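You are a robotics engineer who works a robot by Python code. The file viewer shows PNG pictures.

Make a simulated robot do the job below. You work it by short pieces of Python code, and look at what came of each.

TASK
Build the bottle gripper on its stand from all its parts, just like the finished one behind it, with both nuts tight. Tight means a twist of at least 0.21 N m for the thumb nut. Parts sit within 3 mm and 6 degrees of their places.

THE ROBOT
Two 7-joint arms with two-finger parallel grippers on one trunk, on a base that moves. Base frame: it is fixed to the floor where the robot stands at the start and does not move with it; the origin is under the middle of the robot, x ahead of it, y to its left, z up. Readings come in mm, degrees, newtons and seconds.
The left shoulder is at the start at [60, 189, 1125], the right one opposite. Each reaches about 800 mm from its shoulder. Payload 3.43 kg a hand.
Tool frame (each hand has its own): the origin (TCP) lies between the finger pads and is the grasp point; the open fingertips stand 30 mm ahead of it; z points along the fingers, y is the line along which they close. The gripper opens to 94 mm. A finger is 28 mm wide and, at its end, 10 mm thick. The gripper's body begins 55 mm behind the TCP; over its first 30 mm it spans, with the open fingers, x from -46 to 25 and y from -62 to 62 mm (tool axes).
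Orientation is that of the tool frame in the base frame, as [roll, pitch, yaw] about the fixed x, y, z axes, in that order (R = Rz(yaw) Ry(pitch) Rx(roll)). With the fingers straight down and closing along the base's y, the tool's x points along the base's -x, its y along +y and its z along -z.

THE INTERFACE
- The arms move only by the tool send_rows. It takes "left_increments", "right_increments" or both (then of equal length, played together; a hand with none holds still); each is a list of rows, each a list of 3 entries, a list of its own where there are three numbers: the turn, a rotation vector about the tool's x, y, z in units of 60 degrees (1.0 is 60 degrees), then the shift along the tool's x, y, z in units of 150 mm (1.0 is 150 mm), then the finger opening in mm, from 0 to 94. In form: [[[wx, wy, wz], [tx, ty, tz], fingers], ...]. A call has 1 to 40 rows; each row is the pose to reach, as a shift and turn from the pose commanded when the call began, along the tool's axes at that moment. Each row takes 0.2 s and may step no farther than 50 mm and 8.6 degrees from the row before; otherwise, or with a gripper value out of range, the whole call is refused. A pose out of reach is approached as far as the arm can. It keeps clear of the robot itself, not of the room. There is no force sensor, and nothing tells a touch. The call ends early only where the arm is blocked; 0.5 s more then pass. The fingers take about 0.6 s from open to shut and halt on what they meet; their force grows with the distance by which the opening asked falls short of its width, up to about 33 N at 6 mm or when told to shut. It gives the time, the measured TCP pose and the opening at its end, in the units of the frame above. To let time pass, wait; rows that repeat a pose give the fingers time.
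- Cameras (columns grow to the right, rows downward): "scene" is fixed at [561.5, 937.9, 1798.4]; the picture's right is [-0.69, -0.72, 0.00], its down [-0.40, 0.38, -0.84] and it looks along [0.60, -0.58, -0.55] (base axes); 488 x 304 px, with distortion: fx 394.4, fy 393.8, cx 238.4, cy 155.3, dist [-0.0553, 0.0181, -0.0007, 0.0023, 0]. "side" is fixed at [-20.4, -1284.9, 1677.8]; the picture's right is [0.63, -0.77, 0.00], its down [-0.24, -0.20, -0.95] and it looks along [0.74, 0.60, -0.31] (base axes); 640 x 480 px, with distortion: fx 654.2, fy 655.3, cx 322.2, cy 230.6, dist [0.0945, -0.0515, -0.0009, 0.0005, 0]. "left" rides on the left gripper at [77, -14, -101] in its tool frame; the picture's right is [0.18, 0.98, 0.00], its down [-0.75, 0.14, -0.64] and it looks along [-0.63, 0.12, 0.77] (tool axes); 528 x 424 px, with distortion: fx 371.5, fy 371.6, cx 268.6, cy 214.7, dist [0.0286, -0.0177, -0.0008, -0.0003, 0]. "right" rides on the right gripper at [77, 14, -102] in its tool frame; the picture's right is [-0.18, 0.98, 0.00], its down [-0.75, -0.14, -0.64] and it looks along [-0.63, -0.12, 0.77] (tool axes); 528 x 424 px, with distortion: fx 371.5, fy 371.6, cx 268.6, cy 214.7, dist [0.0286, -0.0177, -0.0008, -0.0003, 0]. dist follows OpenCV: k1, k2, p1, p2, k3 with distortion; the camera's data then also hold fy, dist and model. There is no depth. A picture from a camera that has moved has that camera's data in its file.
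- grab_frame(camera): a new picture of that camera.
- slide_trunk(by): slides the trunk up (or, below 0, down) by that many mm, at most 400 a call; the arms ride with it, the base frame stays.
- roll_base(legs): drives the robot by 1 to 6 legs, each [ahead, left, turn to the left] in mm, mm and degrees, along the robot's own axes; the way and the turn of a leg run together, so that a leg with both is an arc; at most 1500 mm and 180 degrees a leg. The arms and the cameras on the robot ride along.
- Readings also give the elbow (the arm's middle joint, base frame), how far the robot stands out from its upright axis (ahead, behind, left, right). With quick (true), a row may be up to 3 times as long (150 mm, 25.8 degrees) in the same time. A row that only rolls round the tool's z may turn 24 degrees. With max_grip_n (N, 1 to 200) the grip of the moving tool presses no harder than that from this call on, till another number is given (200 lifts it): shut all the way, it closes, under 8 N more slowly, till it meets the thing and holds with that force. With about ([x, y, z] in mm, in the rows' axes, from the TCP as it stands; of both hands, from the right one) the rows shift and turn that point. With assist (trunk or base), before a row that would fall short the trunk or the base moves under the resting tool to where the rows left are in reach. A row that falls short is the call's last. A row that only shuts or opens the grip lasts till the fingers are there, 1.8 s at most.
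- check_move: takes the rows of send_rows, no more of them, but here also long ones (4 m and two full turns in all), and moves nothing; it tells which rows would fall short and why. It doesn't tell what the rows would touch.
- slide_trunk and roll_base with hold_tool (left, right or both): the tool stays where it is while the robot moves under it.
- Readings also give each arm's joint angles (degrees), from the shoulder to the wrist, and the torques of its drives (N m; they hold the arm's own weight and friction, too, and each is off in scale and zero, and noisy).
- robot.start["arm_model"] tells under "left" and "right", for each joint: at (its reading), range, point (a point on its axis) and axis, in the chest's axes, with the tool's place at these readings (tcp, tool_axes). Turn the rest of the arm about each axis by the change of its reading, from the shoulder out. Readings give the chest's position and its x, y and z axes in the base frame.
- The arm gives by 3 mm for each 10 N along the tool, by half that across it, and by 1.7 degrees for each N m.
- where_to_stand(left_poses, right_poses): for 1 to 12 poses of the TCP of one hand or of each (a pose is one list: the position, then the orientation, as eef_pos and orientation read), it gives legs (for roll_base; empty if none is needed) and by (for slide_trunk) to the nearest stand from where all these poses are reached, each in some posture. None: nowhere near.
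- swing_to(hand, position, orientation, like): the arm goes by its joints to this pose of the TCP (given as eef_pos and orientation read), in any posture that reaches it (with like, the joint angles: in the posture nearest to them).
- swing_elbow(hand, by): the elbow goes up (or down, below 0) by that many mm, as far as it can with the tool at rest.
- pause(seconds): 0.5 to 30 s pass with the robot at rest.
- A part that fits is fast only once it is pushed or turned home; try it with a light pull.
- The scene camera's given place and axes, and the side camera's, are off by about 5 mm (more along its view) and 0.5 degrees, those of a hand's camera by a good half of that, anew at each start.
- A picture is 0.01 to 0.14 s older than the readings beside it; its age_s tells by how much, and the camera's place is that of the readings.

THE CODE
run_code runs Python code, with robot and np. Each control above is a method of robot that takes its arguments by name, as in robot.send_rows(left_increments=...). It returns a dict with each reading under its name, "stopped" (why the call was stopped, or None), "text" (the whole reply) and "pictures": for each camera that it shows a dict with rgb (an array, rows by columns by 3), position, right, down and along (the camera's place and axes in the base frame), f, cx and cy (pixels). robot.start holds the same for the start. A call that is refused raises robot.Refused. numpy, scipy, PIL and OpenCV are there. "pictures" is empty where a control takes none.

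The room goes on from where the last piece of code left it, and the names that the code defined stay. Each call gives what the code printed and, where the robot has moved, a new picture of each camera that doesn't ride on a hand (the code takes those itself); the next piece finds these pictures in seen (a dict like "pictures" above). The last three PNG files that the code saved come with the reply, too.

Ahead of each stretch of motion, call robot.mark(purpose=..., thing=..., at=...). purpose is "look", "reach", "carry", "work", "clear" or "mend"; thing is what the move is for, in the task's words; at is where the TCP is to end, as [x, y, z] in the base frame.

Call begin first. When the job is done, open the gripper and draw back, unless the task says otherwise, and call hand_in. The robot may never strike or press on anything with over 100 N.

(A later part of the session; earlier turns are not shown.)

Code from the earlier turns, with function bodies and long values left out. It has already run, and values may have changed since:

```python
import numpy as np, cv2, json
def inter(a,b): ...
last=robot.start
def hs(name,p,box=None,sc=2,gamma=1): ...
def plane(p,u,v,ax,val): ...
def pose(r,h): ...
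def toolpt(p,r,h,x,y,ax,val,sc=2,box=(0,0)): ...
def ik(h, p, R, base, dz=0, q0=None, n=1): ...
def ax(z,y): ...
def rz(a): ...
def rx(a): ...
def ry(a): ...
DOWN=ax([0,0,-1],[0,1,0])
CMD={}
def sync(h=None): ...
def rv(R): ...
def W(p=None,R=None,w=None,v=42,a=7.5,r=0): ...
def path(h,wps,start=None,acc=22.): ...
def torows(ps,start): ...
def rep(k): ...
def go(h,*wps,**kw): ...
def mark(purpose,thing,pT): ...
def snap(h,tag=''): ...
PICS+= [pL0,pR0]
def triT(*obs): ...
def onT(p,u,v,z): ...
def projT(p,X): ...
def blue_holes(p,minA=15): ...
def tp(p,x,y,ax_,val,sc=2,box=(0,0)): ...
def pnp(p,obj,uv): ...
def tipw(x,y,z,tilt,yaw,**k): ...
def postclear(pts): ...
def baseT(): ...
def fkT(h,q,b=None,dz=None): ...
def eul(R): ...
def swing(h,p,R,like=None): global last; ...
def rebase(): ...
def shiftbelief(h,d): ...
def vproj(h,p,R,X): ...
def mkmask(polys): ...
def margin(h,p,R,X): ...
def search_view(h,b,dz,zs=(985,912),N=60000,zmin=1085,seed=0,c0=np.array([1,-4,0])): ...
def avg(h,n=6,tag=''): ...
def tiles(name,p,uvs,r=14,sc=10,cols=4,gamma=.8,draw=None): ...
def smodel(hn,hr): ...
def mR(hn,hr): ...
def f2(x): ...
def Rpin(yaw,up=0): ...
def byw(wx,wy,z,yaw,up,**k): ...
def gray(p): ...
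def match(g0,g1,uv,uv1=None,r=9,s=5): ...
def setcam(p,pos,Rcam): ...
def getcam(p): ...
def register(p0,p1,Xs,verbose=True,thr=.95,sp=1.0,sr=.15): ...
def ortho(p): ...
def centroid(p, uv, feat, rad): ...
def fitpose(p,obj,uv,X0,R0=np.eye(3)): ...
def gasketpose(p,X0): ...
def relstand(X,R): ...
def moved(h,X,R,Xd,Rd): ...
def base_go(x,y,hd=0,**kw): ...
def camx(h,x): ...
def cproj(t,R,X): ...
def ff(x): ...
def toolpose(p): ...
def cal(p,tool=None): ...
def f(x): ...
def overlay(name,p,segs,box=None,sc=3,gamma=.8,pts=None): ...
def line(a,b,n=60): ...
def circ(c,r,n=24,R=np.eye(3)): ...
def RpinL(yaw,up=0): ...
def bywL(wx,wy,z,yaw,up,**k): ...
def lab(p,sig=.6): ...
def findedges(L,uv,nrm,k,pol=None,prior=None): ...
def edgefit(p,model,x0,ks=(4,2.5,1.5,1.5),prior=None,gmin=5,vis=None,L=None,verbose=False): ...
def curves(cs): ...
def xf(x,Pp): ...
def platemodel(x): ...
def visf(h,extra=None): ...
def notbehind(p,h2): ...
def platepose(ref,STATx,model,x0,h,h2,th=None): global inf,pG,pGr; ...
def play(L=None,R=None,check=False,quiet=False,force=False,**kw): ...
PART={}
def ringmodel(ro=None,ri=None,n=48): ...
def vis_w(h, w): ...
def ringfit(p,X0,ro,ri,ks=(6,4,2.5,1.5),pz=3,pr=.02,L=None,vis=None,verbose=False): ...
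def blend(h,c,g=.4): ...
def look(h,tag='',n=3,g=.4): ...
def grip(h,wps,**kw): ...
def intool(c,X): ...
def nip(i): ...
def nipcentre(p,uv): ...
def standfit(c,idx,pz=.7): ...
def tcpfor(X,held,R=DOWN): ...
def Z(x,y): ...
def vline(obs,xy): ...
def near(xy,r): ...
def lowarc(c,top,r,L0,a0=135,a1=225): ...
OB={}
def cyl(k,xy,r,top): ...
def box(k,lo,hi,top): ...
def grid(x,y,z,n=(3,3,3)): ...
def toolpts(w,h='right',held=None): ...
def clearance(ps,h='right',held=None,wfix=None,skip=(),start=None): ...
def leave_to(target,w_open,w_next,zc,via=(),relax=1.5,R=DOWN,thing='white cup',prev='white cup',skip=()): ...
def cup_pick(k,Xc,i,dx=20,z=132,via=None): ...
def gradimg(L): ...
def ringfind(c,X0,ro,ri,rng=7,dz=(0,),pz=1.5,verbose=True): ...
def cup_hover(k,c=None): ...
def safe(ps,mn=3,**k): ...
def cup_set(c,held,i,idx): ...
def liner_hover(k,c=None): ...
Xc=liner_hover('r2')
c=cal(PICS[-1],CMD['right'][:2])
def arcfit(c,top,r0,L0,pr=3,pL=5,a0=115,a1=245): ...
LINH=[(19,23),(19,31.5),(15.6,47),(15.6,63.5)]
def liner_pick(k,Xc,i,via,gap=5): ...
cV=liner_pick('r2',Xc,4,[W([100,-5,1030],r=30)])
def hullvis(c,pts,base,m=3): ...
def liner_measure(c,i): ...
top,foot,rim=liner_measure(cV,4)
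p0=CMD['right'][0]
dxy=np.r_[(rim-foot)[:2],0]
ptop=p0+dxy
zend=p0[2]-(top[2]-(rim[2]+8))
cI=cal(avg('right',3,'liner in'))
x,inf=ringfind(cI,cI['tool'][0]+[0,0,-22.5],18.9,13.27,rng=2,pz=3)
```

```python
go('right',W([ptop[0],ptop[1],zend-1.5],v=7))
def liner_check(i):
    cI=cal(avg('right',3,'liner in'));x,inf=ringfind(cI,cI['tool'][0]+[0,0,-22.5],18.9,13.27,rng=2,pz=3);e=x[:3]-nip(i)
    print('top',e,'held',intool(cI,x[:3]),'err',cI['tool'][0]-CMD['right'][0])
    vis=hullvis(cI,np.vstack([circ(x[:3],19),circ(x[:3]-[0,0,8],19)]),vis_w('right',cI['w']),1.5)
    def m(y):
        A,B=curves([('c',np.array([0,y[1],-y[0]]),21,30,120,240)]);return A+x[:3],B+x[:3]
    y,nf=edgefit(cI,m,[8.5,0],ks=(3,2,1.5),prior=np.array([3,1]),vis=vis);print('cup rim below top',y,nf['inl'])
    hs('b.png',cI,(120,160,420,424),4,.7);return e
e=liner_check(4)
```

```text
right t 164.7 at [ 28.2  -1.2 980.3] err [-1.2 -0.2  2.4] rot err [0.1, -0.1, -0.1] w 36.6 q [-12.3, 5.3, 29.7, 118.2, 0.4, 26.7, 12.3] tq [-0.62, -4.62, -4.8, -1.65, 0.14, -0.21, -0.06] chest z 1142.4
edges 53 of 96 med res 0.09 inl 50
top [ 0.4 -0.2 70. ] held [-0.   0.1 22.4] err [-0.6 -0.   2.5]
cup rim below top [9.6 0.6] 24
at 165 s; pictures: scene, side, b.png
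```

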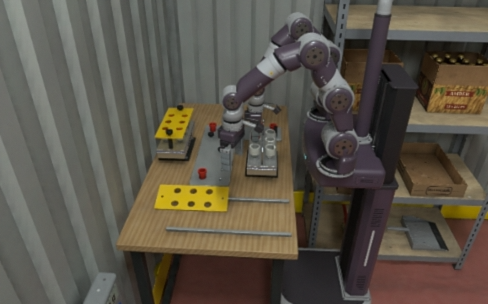

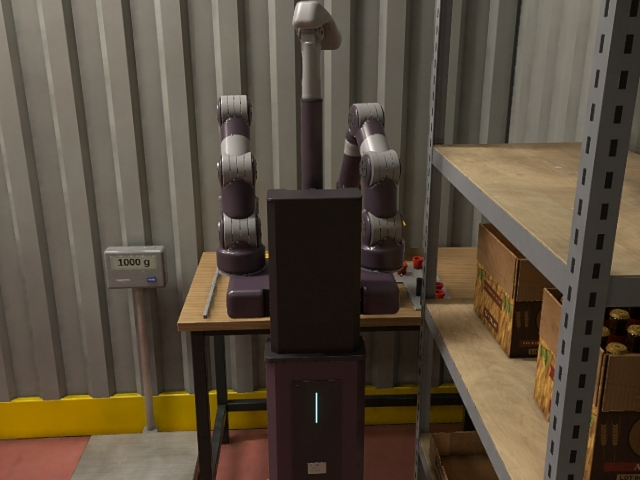

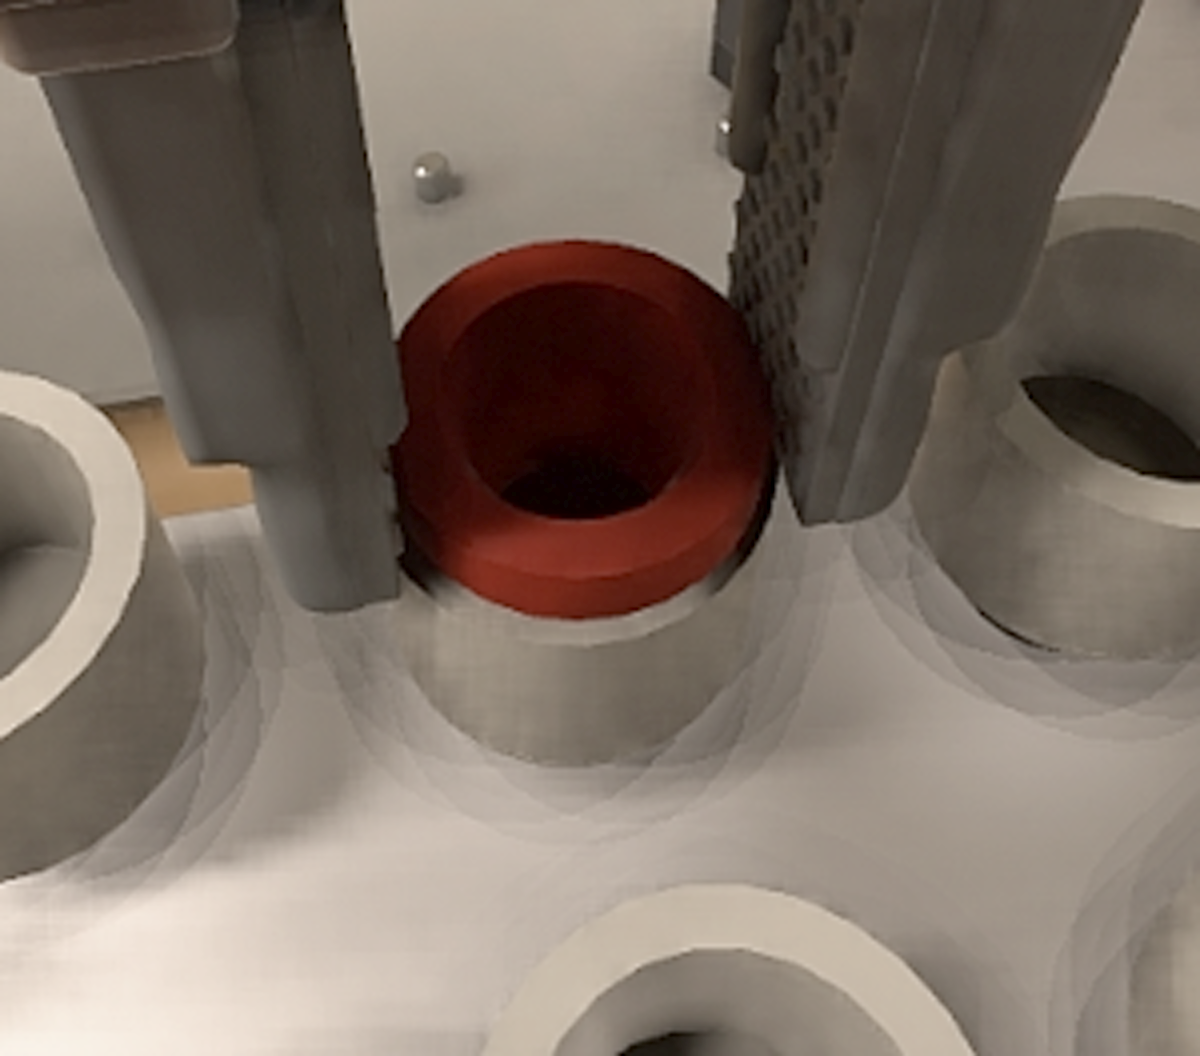

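```python
cyl('l4',nip(4),19,958.5)
def liner_set(c,i):
    top,foot,rim=liner_measure(c,i);assert np.linalg.norm((rim-foot)[:2])<4 and 1<foot[2]-rim[2]<9
    p0=CMD['right'][0];ptop=p0+np.r_[(rim-foot)[:2],0];g=foot[2]-rim[2];zend=p0[2]-(top[2]-(rim[2]+8.8))
    go('right',W(ptop+[0,0,-max(g-3,.3)],DOWN,v=4,r=1),W(ptop+[0,0,-g-9],v=6))
    assert pose(last,'right')[0][2]-CMD['right'][0][2]<3.5
    go('right',W([ptop[0],ptop[1],zend-1.5],v=8))
    e=liner_check(i);assert abs(e[2]-69.6)<2.3;cyl(f'l{i}',nip(i),19,958.5)
leave_to([*PART['r1'][:2],906],48,56,1005,via=[W([90,30,1005],r=30)],skip=('c4','l4'),thing='red liner',prev='red liner')
Xc=liner_hover('r1')
cV=liner_pick('r1',Xc,5,[W([100,75,1030],r=30)])
liner_set(cV,5)
```

```text
clear [(8.2, 'c3'), (8.9, 'c5'), (14.3, 'r1'), (34.4, 'c1')]
right t 168.7 at [238.3 125.2 903.3] err [-2.1 -0.4 -2.7] rot err [0.1, 0.0, 0.4] w 55.5 q [-20.9, 56.2, 12.8, 60.6, 0.1, 50.3, 20.8] tq [-0.15, -17.46, -9.93, -3.99, -0.02, -0.03, -0.03] chest z 1142.4
  blend [-1.9, -0.8, -2.5] [0.11, 0.04, 0.39]
edges 78 of 96 med res 0.1 inl 73
r1 [242.1 125.4 864.5] [ 1.7 -0.2  0.5]
  clear [(32.5, 'board'), (36.5, 'table'), (44.3, 'yellow'), (51.7, 'model')]
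  clear [(3.9, 'c5'), (26.7, 'c2'), (26.7, 'c4'), (28.1, 'rodL')]
w 36.8
edges 54 of 96 med res 0.13 inl 50
held [-0.3, 0.18, 23.39] ([35.7, 15.5, -0.33], np.int64(30))
right t 172.8 at [  30.1   62.2 1016.8] err [ 1.6 -0.2  0.4] rot err [-0.1, -0.0, 0.0] w 36.8 q [-24.2, 4.2, 26.4, 114.3, -0.1, 35.1, 24.7] tq [-0.09, -8.18, -7.4, -3.07, 0.04, -0.07, -0.04] chest z 1146.8
  blend [1.8, 0.3, 1.3] [-0.07, -0.0, -0.05]
edges 54 of 96 med res 0.09 inl 48
   cup 3 [ 1.  -1.3 61.3] 53
edges 44 of 96 med res 0.08 inl 44
held [-0.37, 0.11, 23.5] arc ([36.2, 15.45, -0.35], np.int64(30)) cup [0.9, -0.73, 60.51] foot-rim [1.12, 0.94, 6.15]
right t 173.8 at [  28.1   63.1 1002.7] err [-1.1  1.4  0.2] rot err [-0.2, -0.0, 0.0] w 36.8 q [-24.3, 5.5, 27.9, 114.4, -0.1, 32.1, 24.9] tq [-0.61, -8.96, -7.33, -2.78, 0.06, -0.08, -0.05] chest z 1146.8
right t 174.9 at [ 28.   63.8 981.8] err [-1.2  2.   2.5] rot err [-0.1, -0.1, -0.0] w 36.8 q [-24.2, 7.8, 30.0, 114.0, -0.1, 28.1, 24.8] tq [-0.14, -7.73, -6.23, -2.06, 0.02, -0.02, -0.04] chest z 1146.9
edges 57 of 96 med res 0.11 inl 52
top [ 0.1  1.2 70.1] held [-0.3  0.1 23.3] err [-0.9  1.8  2. ]
cup rim below top [7.4 0.1] 26
at 175 s; pictures: scene, side, a.png, b.png
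```

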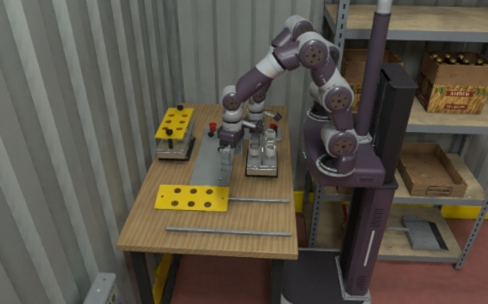

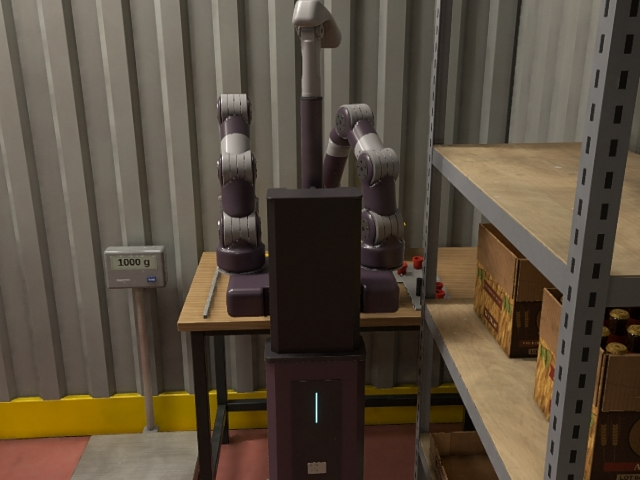

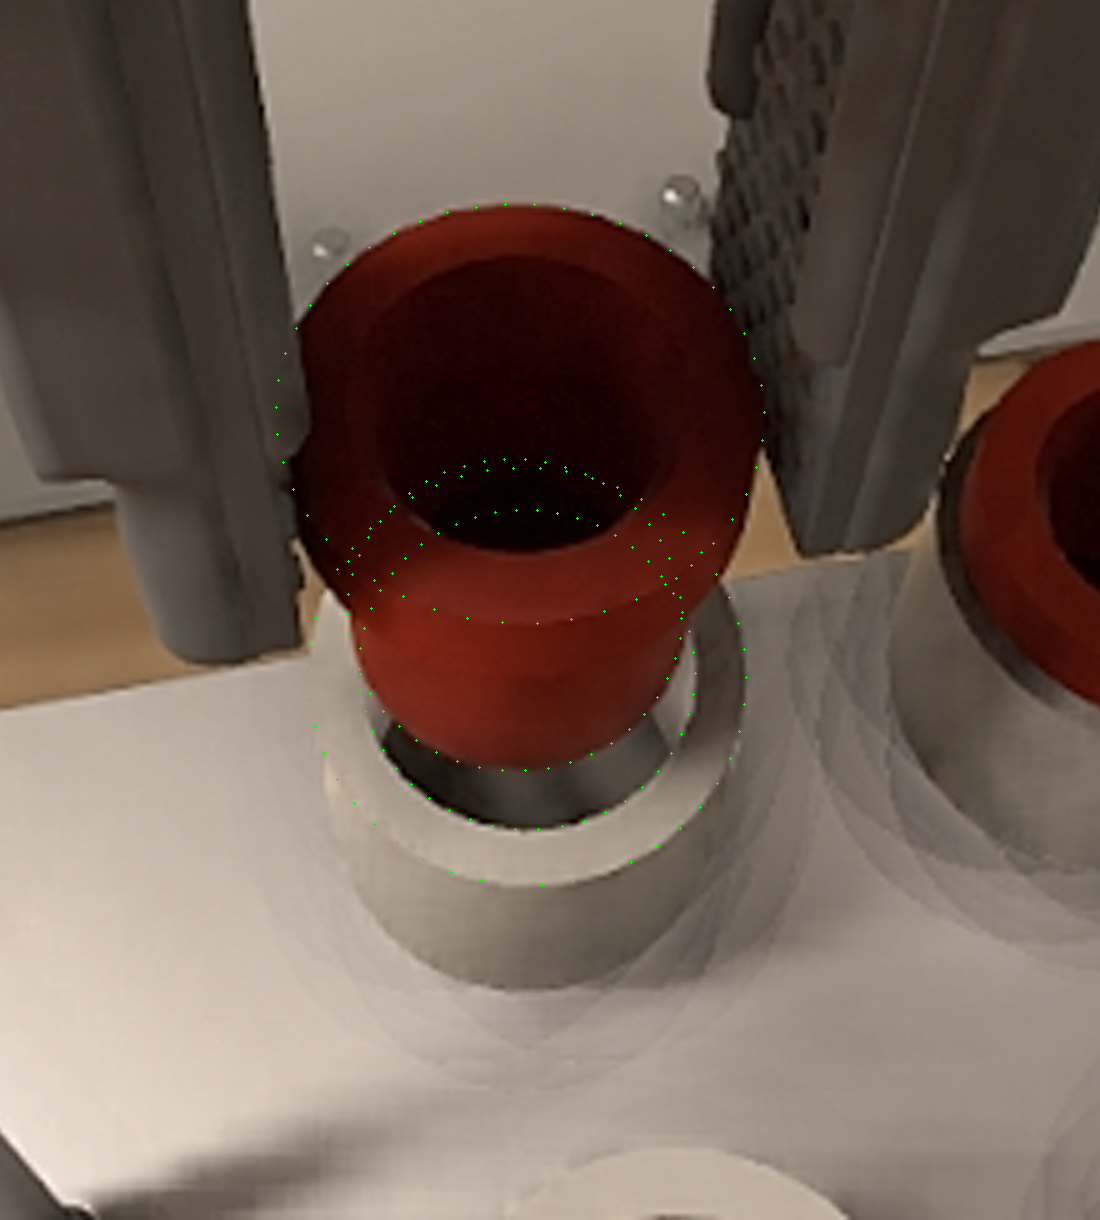

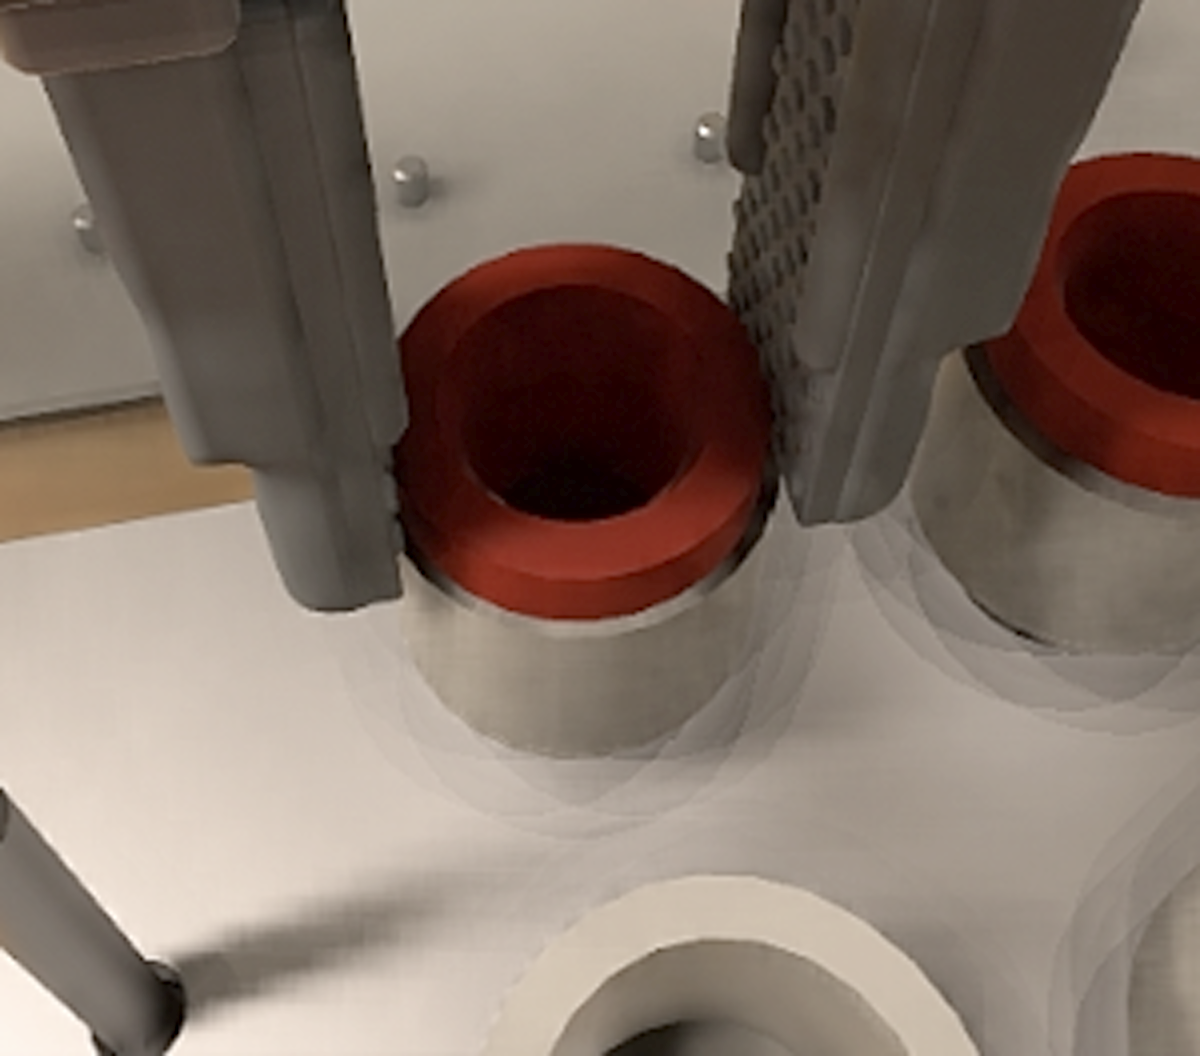

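```python
print(PART); print(OB.keys() if hasattr(OB,'keys') else OB)
rep('right'); rep('left')
```

```text
{'w2': array([228.2,  46.6, 874. ]), 'w3': array([245.6, -48.6, 874. ]), 'w4': array([ 207.2, -144.6,  874. ]), 'w5': array([ 161.6, -266.6,  874.2]), 'w6': array([  88. , -256. ,  874.5]), 'r1': array([240.4, 125.6, 864. ]), 'r2': array([179.4, -24.4, 864. ]), 'r3': array([ 194.6, -206.2,  861.7]), 'r6': array([ -49.6, -292.7,  852.7]), 's1': array([ -65.8, -228.9,  892.2]), 's2': array([   9.9, -234.9,  881.3]), 'n1': array([183.5, -80.5, 846.5]), 'n2': array([ 243.6, -211.4,  852. ]), 'mnut': array([395.5,  15.7, 979.5]), 'w1': array([173.4, 119.9, 874.5]), 'r4': array([ 246.7, -274.1,  863.7]), 'r5': array([   5.9, -289.3,  863.7])}
dict_keys(['r3', 'r4', 'r5', 'r6', 's1', 's2', 'n1', 'n2', 'rodR', 'rodL', 'c3', 'c4', 'c5', 'c0', 'c1', 'c2', 'block', 'model', 'table', 'board', 'board2', 'shelf', 'yellow', 'l4', 'l5'])
right t 174.9 at [ 28.   63.8 981.8] err [-1.2  2.   2.5] rot err [-0.1, -0.1, -0.0] w 36.8 q [-24.2, 7.8, 30.0, 114.0, -0.1, 28.1, 24.8] tq [-0.14, -7.73, -6.23, -2.06, 0.02, -0.02, -0.04] chest z 1146.9
left t 174.9 at [  96.7  341.8 1086.6] err [-0.3  1.   0.8] rot err [0.0, 0.0, 0.0] w 93.5 q [4.4, 12.0, 8.2, 109.8, 0.3, 50.0, -24.3] tq [-0.22, -8.37, -7.72, -2.7, 0.03, -0.22, -0.01] chest z 1146.9
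at 175 s; pictures: none, as the robot has not moved
```

```python
leave_to([*PART['r3'][:2],906],48,56,1008,via=[W([110,-70,1012],r=40)],skip=('c5','l5'),thing='red liner',prev='red liner')
Xc=liner_hover('r3')
```

```text
clear [(8.5, 'c4'), (8.7, 'l4'), (14.3, 'r3'), (20.7, 'rodL')]
right t 179.2 at [ 195.1 -205.6  906.2] err [0.5 0.6 0.2] rot err [0.2, -0.0, -0.3] w 55.8 q [18.0, 43.1, 21.3, 76.3, 0.4, 39.1, -17.8] tq [-0.54, -14.96, -9.49, -3.69, -0.04, 0.02, 0.03] chest z 1146.1
  blend [0.5, 0.8, 0.4] [0.22, -0.04, -0.23]
edges 73 of 96 med res 0.09 inl 69
r3 [ 194.5 -206.5  864.1] [-0.2 -0.3  2.5]
at 179 s; pictures: scene, side, a.png
```

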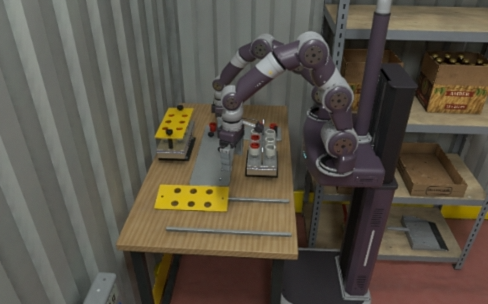

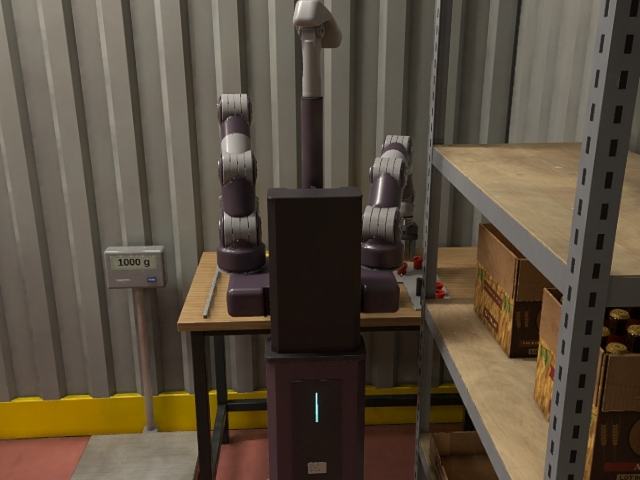

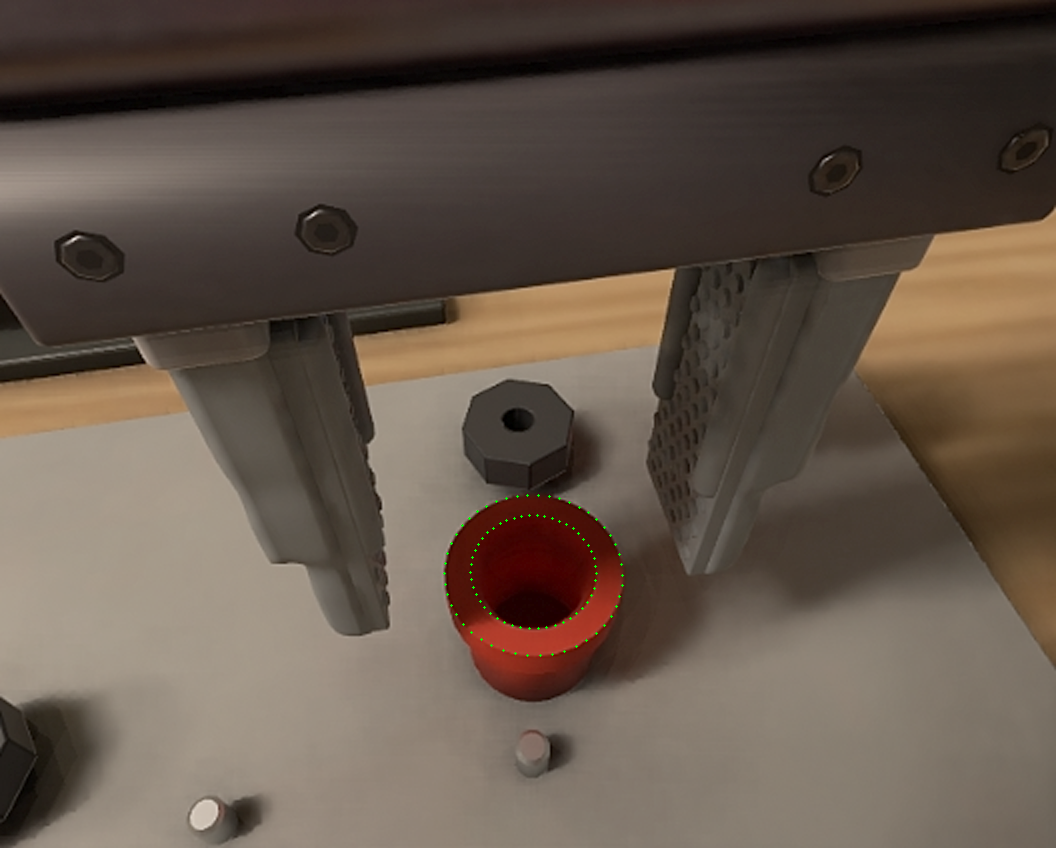

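```python
cV=liner_pick('r3',Xc,3,[W([110,-95,1035],r=30)])
top,foot,rim=liner_measure(cV,3)
```

```text
clear [(26.4, 'n2'), (30.2, 'r4'), (32.1, 'board'), (36.1, 'table')]
  clear [(3.9, 'c3'), (16.9, 'n2'), (26.7, 'c0'), (26.7, 'c4')]
w 36.9
edges 55 of 96 med res 0.11 inl 51
held [0.35, 0.1, 21.53] ([36.05, 15.41, -0.24], np.int64(28))
right t 183.3 at [  26.   -64.  1015.2] err [-2.5 -0.4 -1.2] rot err [-0.3, -0.0, 0.2] w 36.9 q [-0.1, -1.5, 29.3, 119.5, -0.5, 32.6, 0.6] tq [-0.69, -7.52, -6.99, -2.98, -0.1, -0.01, 0.06] chest z 1147.4
  blend [-2.4, -0.1, -1.2] [-0.3, -0.01, 0.24]
edges 58 of 96 med res 0.09 inl 54
edges 34 of 96 med res 0.09 inl 33
held [0.36, 0.13, 21.5] arc ([35.94, 15.45, -0.16], np.int64(29)) cup [-0.58, -0.19, 60.7] foot-rim [-2.29, 0.2, 5.49]
at 183 s; pictures: scene, side, a.png
```

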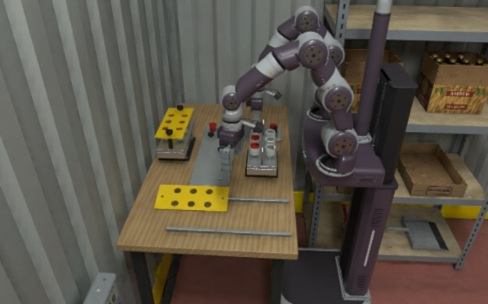

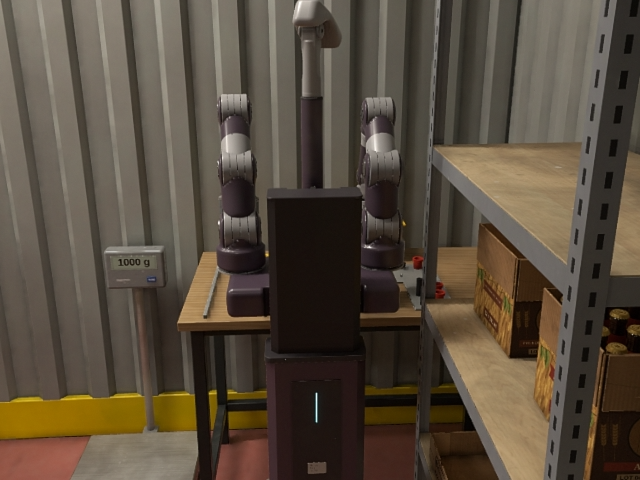

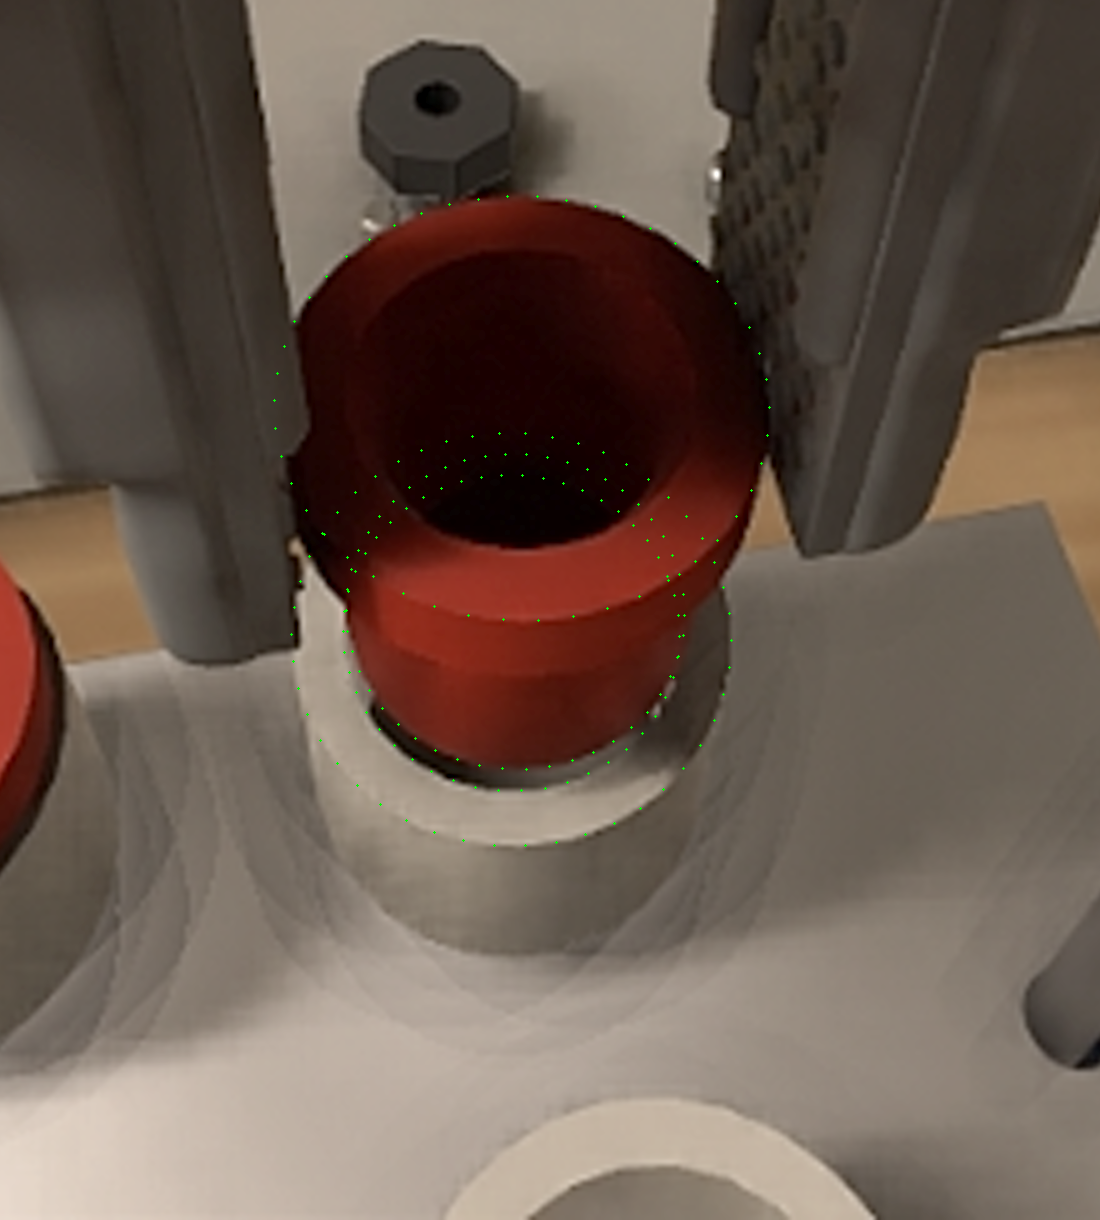

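```python
liner_set(cV,3)
```

```text
edges 58 of 96 med res 0.09 inl 54
edges 34 of 96 med res 0.09 inl 33
held [0.36, 0.13, 21.5] arc ([35.94, 15.45, -0.16], np.int64(29)) cup [-0.58, -0.19, 60.7] foot-rim [-2.29, 0.2, 5.49]
right t 184.3 at [  30.   -63.3 1002.1] err [1.7 0.6 1.4] rot err [-0.3, 0.1, 0.2] w 36.9 q [-0.2, 0.6, 30.6, 118.6, -0.6, 30.3, 0.7] tq [-0.54, -7.66, -7.45, -3.25, 0.03, -0.35, -0.01] chest z 1147.4
right t 185.4 at [ 29.9 -63.3 979.9] err [1.5 0.6 2.4] rot err [-0.2, -0.0, 0.2] w 36.9 q [-0.1, 3.1, 32.9, 118.0, -0.5, 25.8, 0.6] tq [-0.07, -6.99, -6.33, -2.22, 0.02, -0.25, 0.01] chest z 1147.5
edges 56 of 96 med res 0.11 inl 53
top [ 1.1  0.6 70.2] held [ 0.2  0.1 21.8] err [1.5 0.9 2.5]
cup rim below top [11.1 -0.7] 24
at 185 s; pictures: scene, side, a.png, b.png
```

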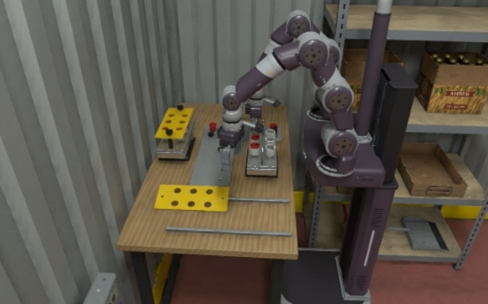

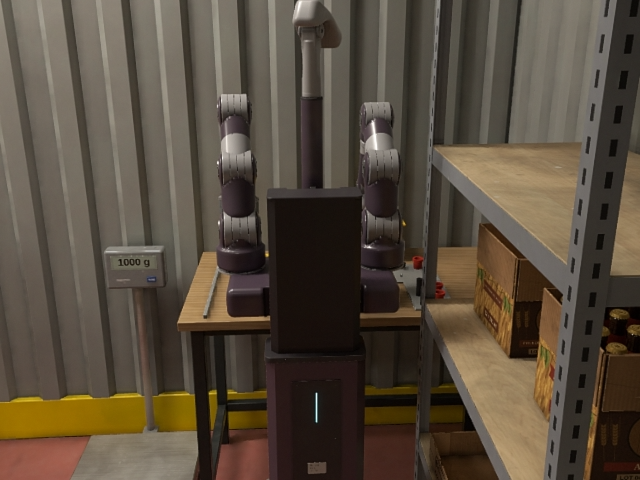

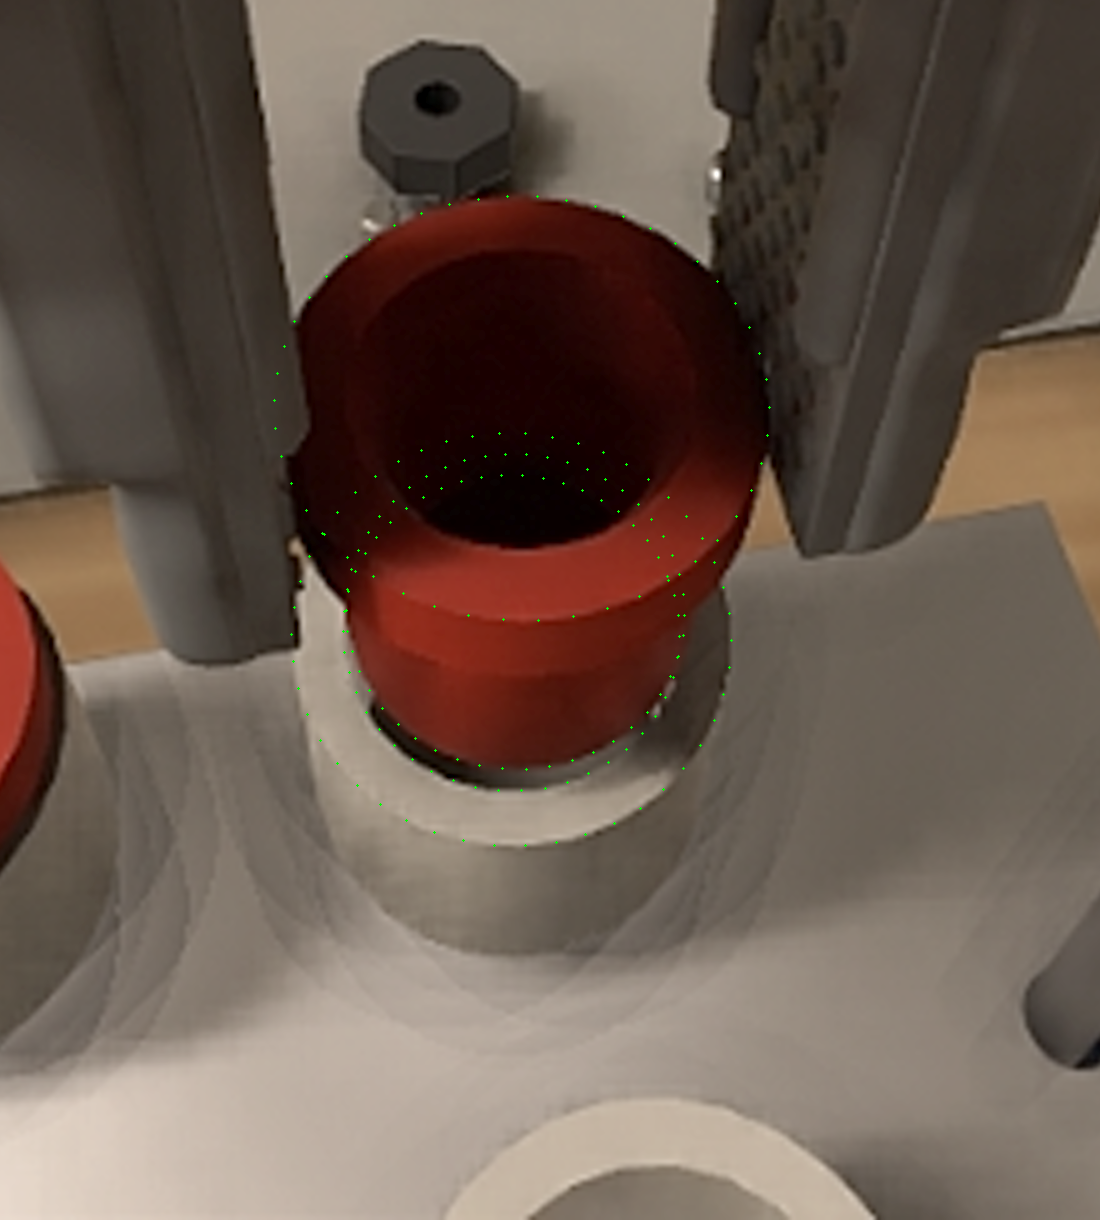

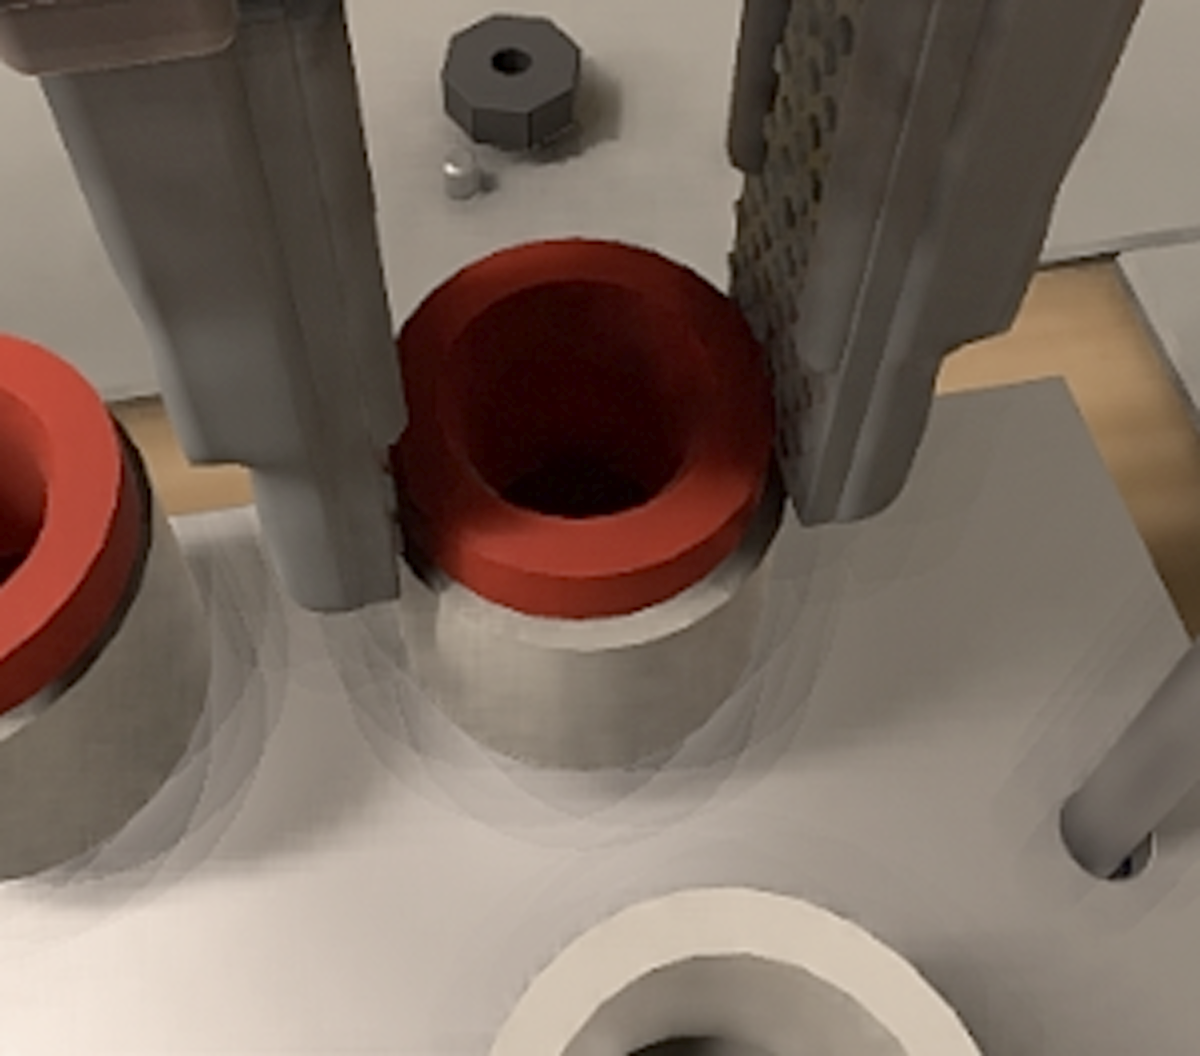

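```python
leave_to([*PART['r4'][:2],906],48,56,1004,via=[W([110,-135,1000],r=40)],skip=('c3','l3'),thing='red liner',prev='red liner')
Xc=liner_hover('r4')
```

```text
clear [(8.8, 'c4'), (10.4, 'l4'), (14.3, 'r4'), (19.4, 'rodR')]
right t 190.1 at [ 248.3 -274.2  905.8] err [ 1.6 -0.1 -0.2] rot err [0.1, -0.2, -0.1] w 55.7 q [23.2, 59.5, 12.1, 54.6, 0.3, 53.6, -22.9] tq [-0.46, -17.76, -10.26, -4.26, -0.02, 0.06, 0.0] chest z 1146.7
  blend [0.8, 0.2, 0.3] [0.12, -0.23, -0.03]
edges 71 of 96 med res 0.13 inl 67
r4 [ 247.5 -274.6  864. ] [ 0.7 -0.4  0.3]
at 190 s; pictures: scene, side, a.png
```

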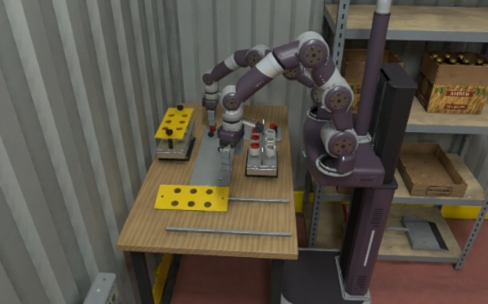

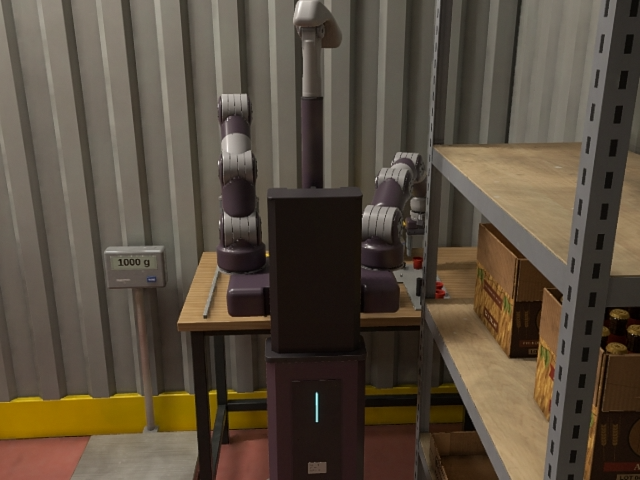

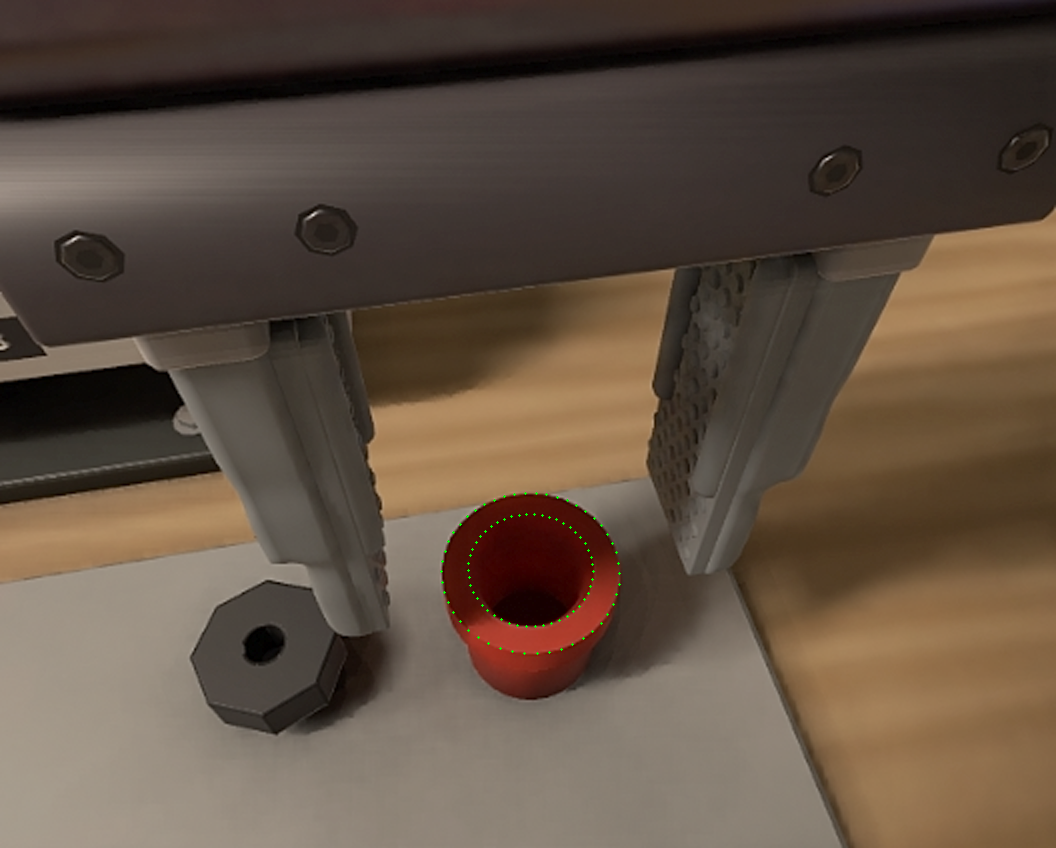

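```python
cV=liner_pick('r4',Xc,2,[W([120,-120,1038],r=50),W([-15,45,1040],r=14)])
top,foot,rim=liner_measure(cV,2)
```

```text
clear [(15.0, 'n2'), (32.0, 'board'), (36.0, 'table'), (38.5, 'model')]
  clear [(3.9, 'c2'), (17.0, 'l3'), (17.2, 'l4'), (20.1, 'l5')]
w 35.0
edges 60 of 96 med res 0.12 inl 55
held [-0.51, 0.11, 22.96] ([35.87, 15.46, -0.19], np.int64(30))
right t 195.6 at [ -32.1   62.7 1015.6] err [ 2.4  0.3 -0.8] rot err [-0.2, 0.2, -0.1] w 34.9 q [-30.4, -3.6, 29.1, 125.1, -0.2, 29.7, 30.9] tq [-0.62, -6.31, -6.37, -2.87, -0.09, -0.06, 0.04] chest z 1152.2
  blend [1.8, 1.3, -0.4] [-0.2, 0.19, -0.07]
edges 55 of 96 med res 0.1 inl 50
   cup 0 [ 0.5 -0.8 62. ] 47
   cup 1 [ 0.4 -0.9 60.8] 89
edges 47 of 96 med res 0.08 inl 45
held [-0.48, 0.12, 22.84] arc ([35.88, 15.45, -0.22], np.int64(29)) cup [0.35, -0.21, 60.39] foot-rim [1.9, 1.54, 5.27]
at 196 s; pictures: scene, side, a.png
```

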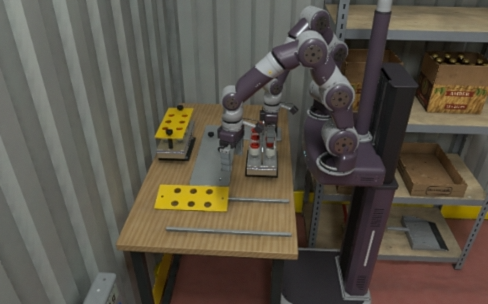

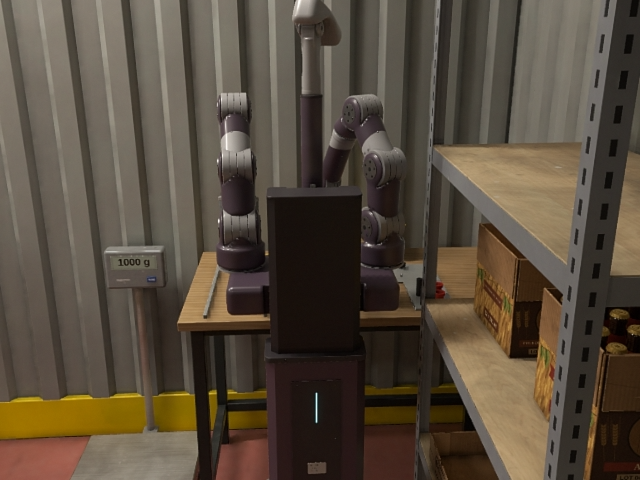

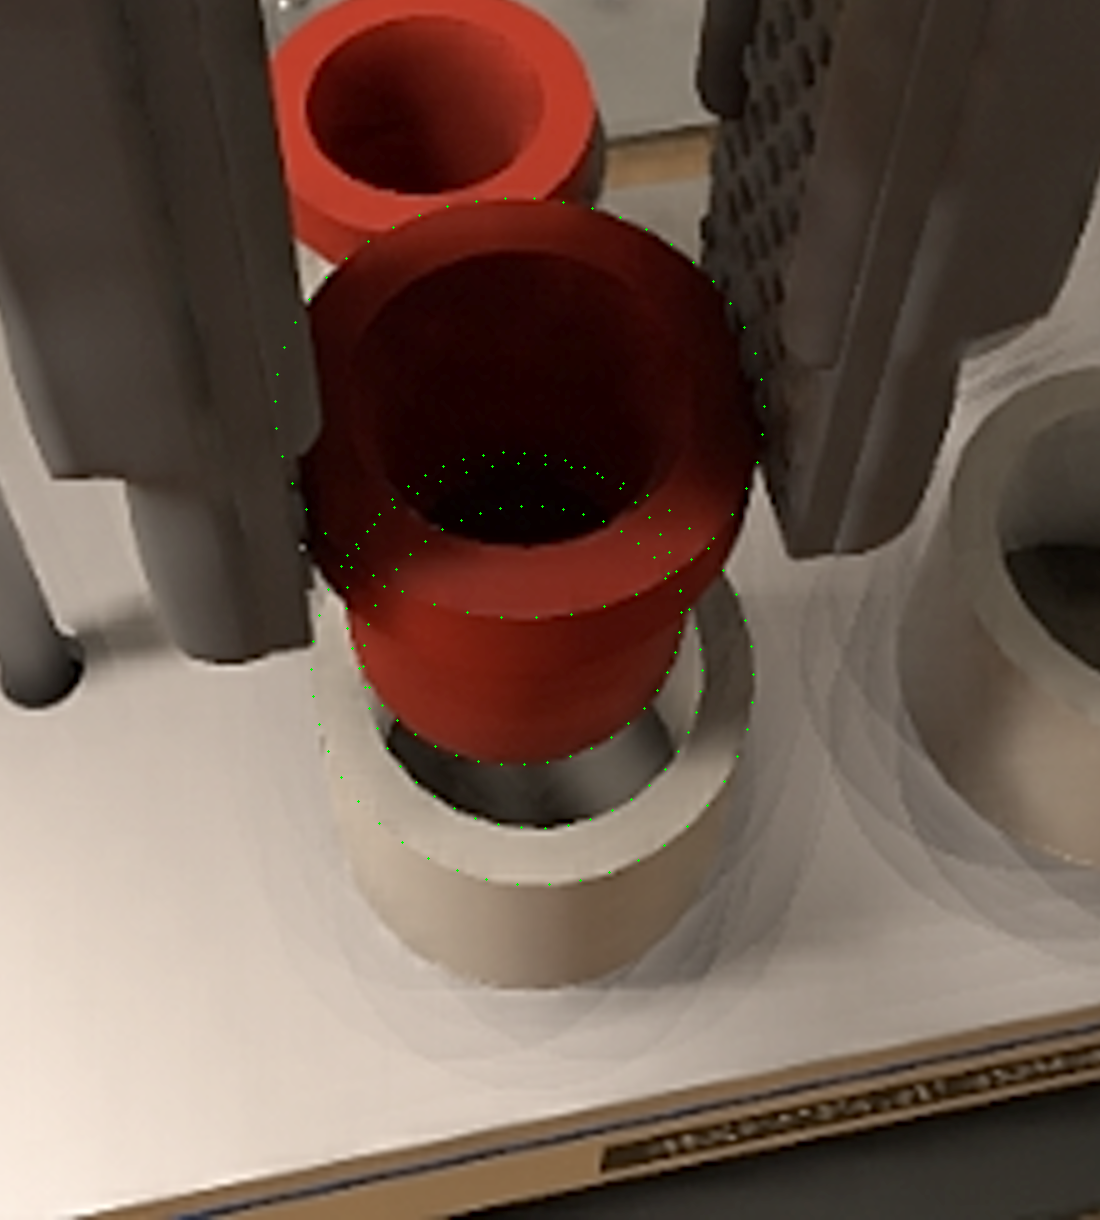

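```python
liner_set(cV,2)
print({k:OB[k] if not hasattr(OB[k],'shape') else OB[k].shape for k in ['r5','r6','s1','s2']})
print([ (i,p.get('tag') if isinstance(p,dict) else None) for i,p in enumerate(PICS)][-60:] if isinstance(PICS,list) else list(PICS)[-60:])
```

```text
edges 55 of 96 med res 0.1 inl 50
   cup 0 [ 0.5 -0.8 62. ] 47
   cup 1 [ 0.4 -0.9 60.8] 89
edges 47 of 96 med res 0.08 inl 45
held [-0.48, 0.12, 22.84] arc ([35.88, 15.45, -0.22], np.int64(29)) cup [0.35, -0.21, 60.39] foot-rim [1.9, 1.54, 5.27]
right t 196.7 at [ -34.4   62.2 1005. ] err [0.2 0.1 3.3] rot err [-0.2, -0.1, -0.1] w 34.9 q [-30.3, -2.9, 30.6, 125.5, -0.5, 26.8, 31.1] tq [-0.76, -4.86, -4.44, -0.63, 0.01, 0.28, 0.01] chest z 1152.5
right t 197.7 at [-35.9  62.2 980.5] err [-1.3  0.1  2. ] rot err [-0.0, -0.2, -0.1] w 34.9 q [-30.3, -0.3, 33.6, 125.1, -0.2, 21.4, 31.0] tq [0.06, -4.7, -5.03, -0.69, 0.01, 0.67, -0.01] chest z 1152.3
edges 54 of 96 med res 0.06 inl 53
top [-0.7  0.7 70.7] held [-0.5  0.2 22.2] err [-1.2  0.8  2.5]
cup rim below top [6.6 0.7] 22
{'r5': ('c', array([   5.9, -289.3]), 19, 865), 'r6': ('c', array([ -49.6, -292.7]), 19, 865), 's1': ('c', array([ -65.8, -228.9]), 9, 886), 's2': ('c', array([   9.9, -234.9]), 9, 886)}
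[(23, ''), (24, 'steel'), (25, 'board'), (26, 'steel'), (27, 'steel'), (28, 'steel'), (29, 'stand'), (30, 'steel'), (31, 'steel over'), (32, 'steel'), (33, 'plate over'), (34, 'plate over'), (35, 'plate over'), (36, 'plate over'), (37, 'plate over'), (38, 'steel'), (39, 'plate over'), (40, 'steel'), (41, 'stand'), (42, 'steel'), (43, 'steel'), (44, 'stand'), (45, 'steel'), (46, 'board'), (47, 'cup hover'), (48, 'cup held'), (49, 'cup over'), (50, 'cup in'), (51, 'w3 hover'), (52, 'cup over'), (53, 'cup in'), (54, 'w4 hover'), (55, 'cup over'), (56, 'cup in'), (57, 'w1 hover'), (58, 'cup over'), (59, 'cup in'), (60, 'w5 hover'), (61, 'cup over'), (62, 'cup in'), (63, 'w6 hover'), (64, 'cup over'), (65, 'cup in'), (66, 'r2 hover'), (67, 'liner held'), (68, 'liner over'), (69, 'liner in'), (70, 'liner in'), (71, 'r1 hover'), (72, 'liner held'), (73, 'liner over'), (74, 'liner in'), (75, 'r3 hover'), (76, 'liner held'), (77, 'liner over'), (78, 'liner in'), (79, 'r4 hover'), (80, 'liner held'), (81, 'liner over'), (82, 'liner in')]
at 198 s; pictures: scene, side, a.png, b.png
```

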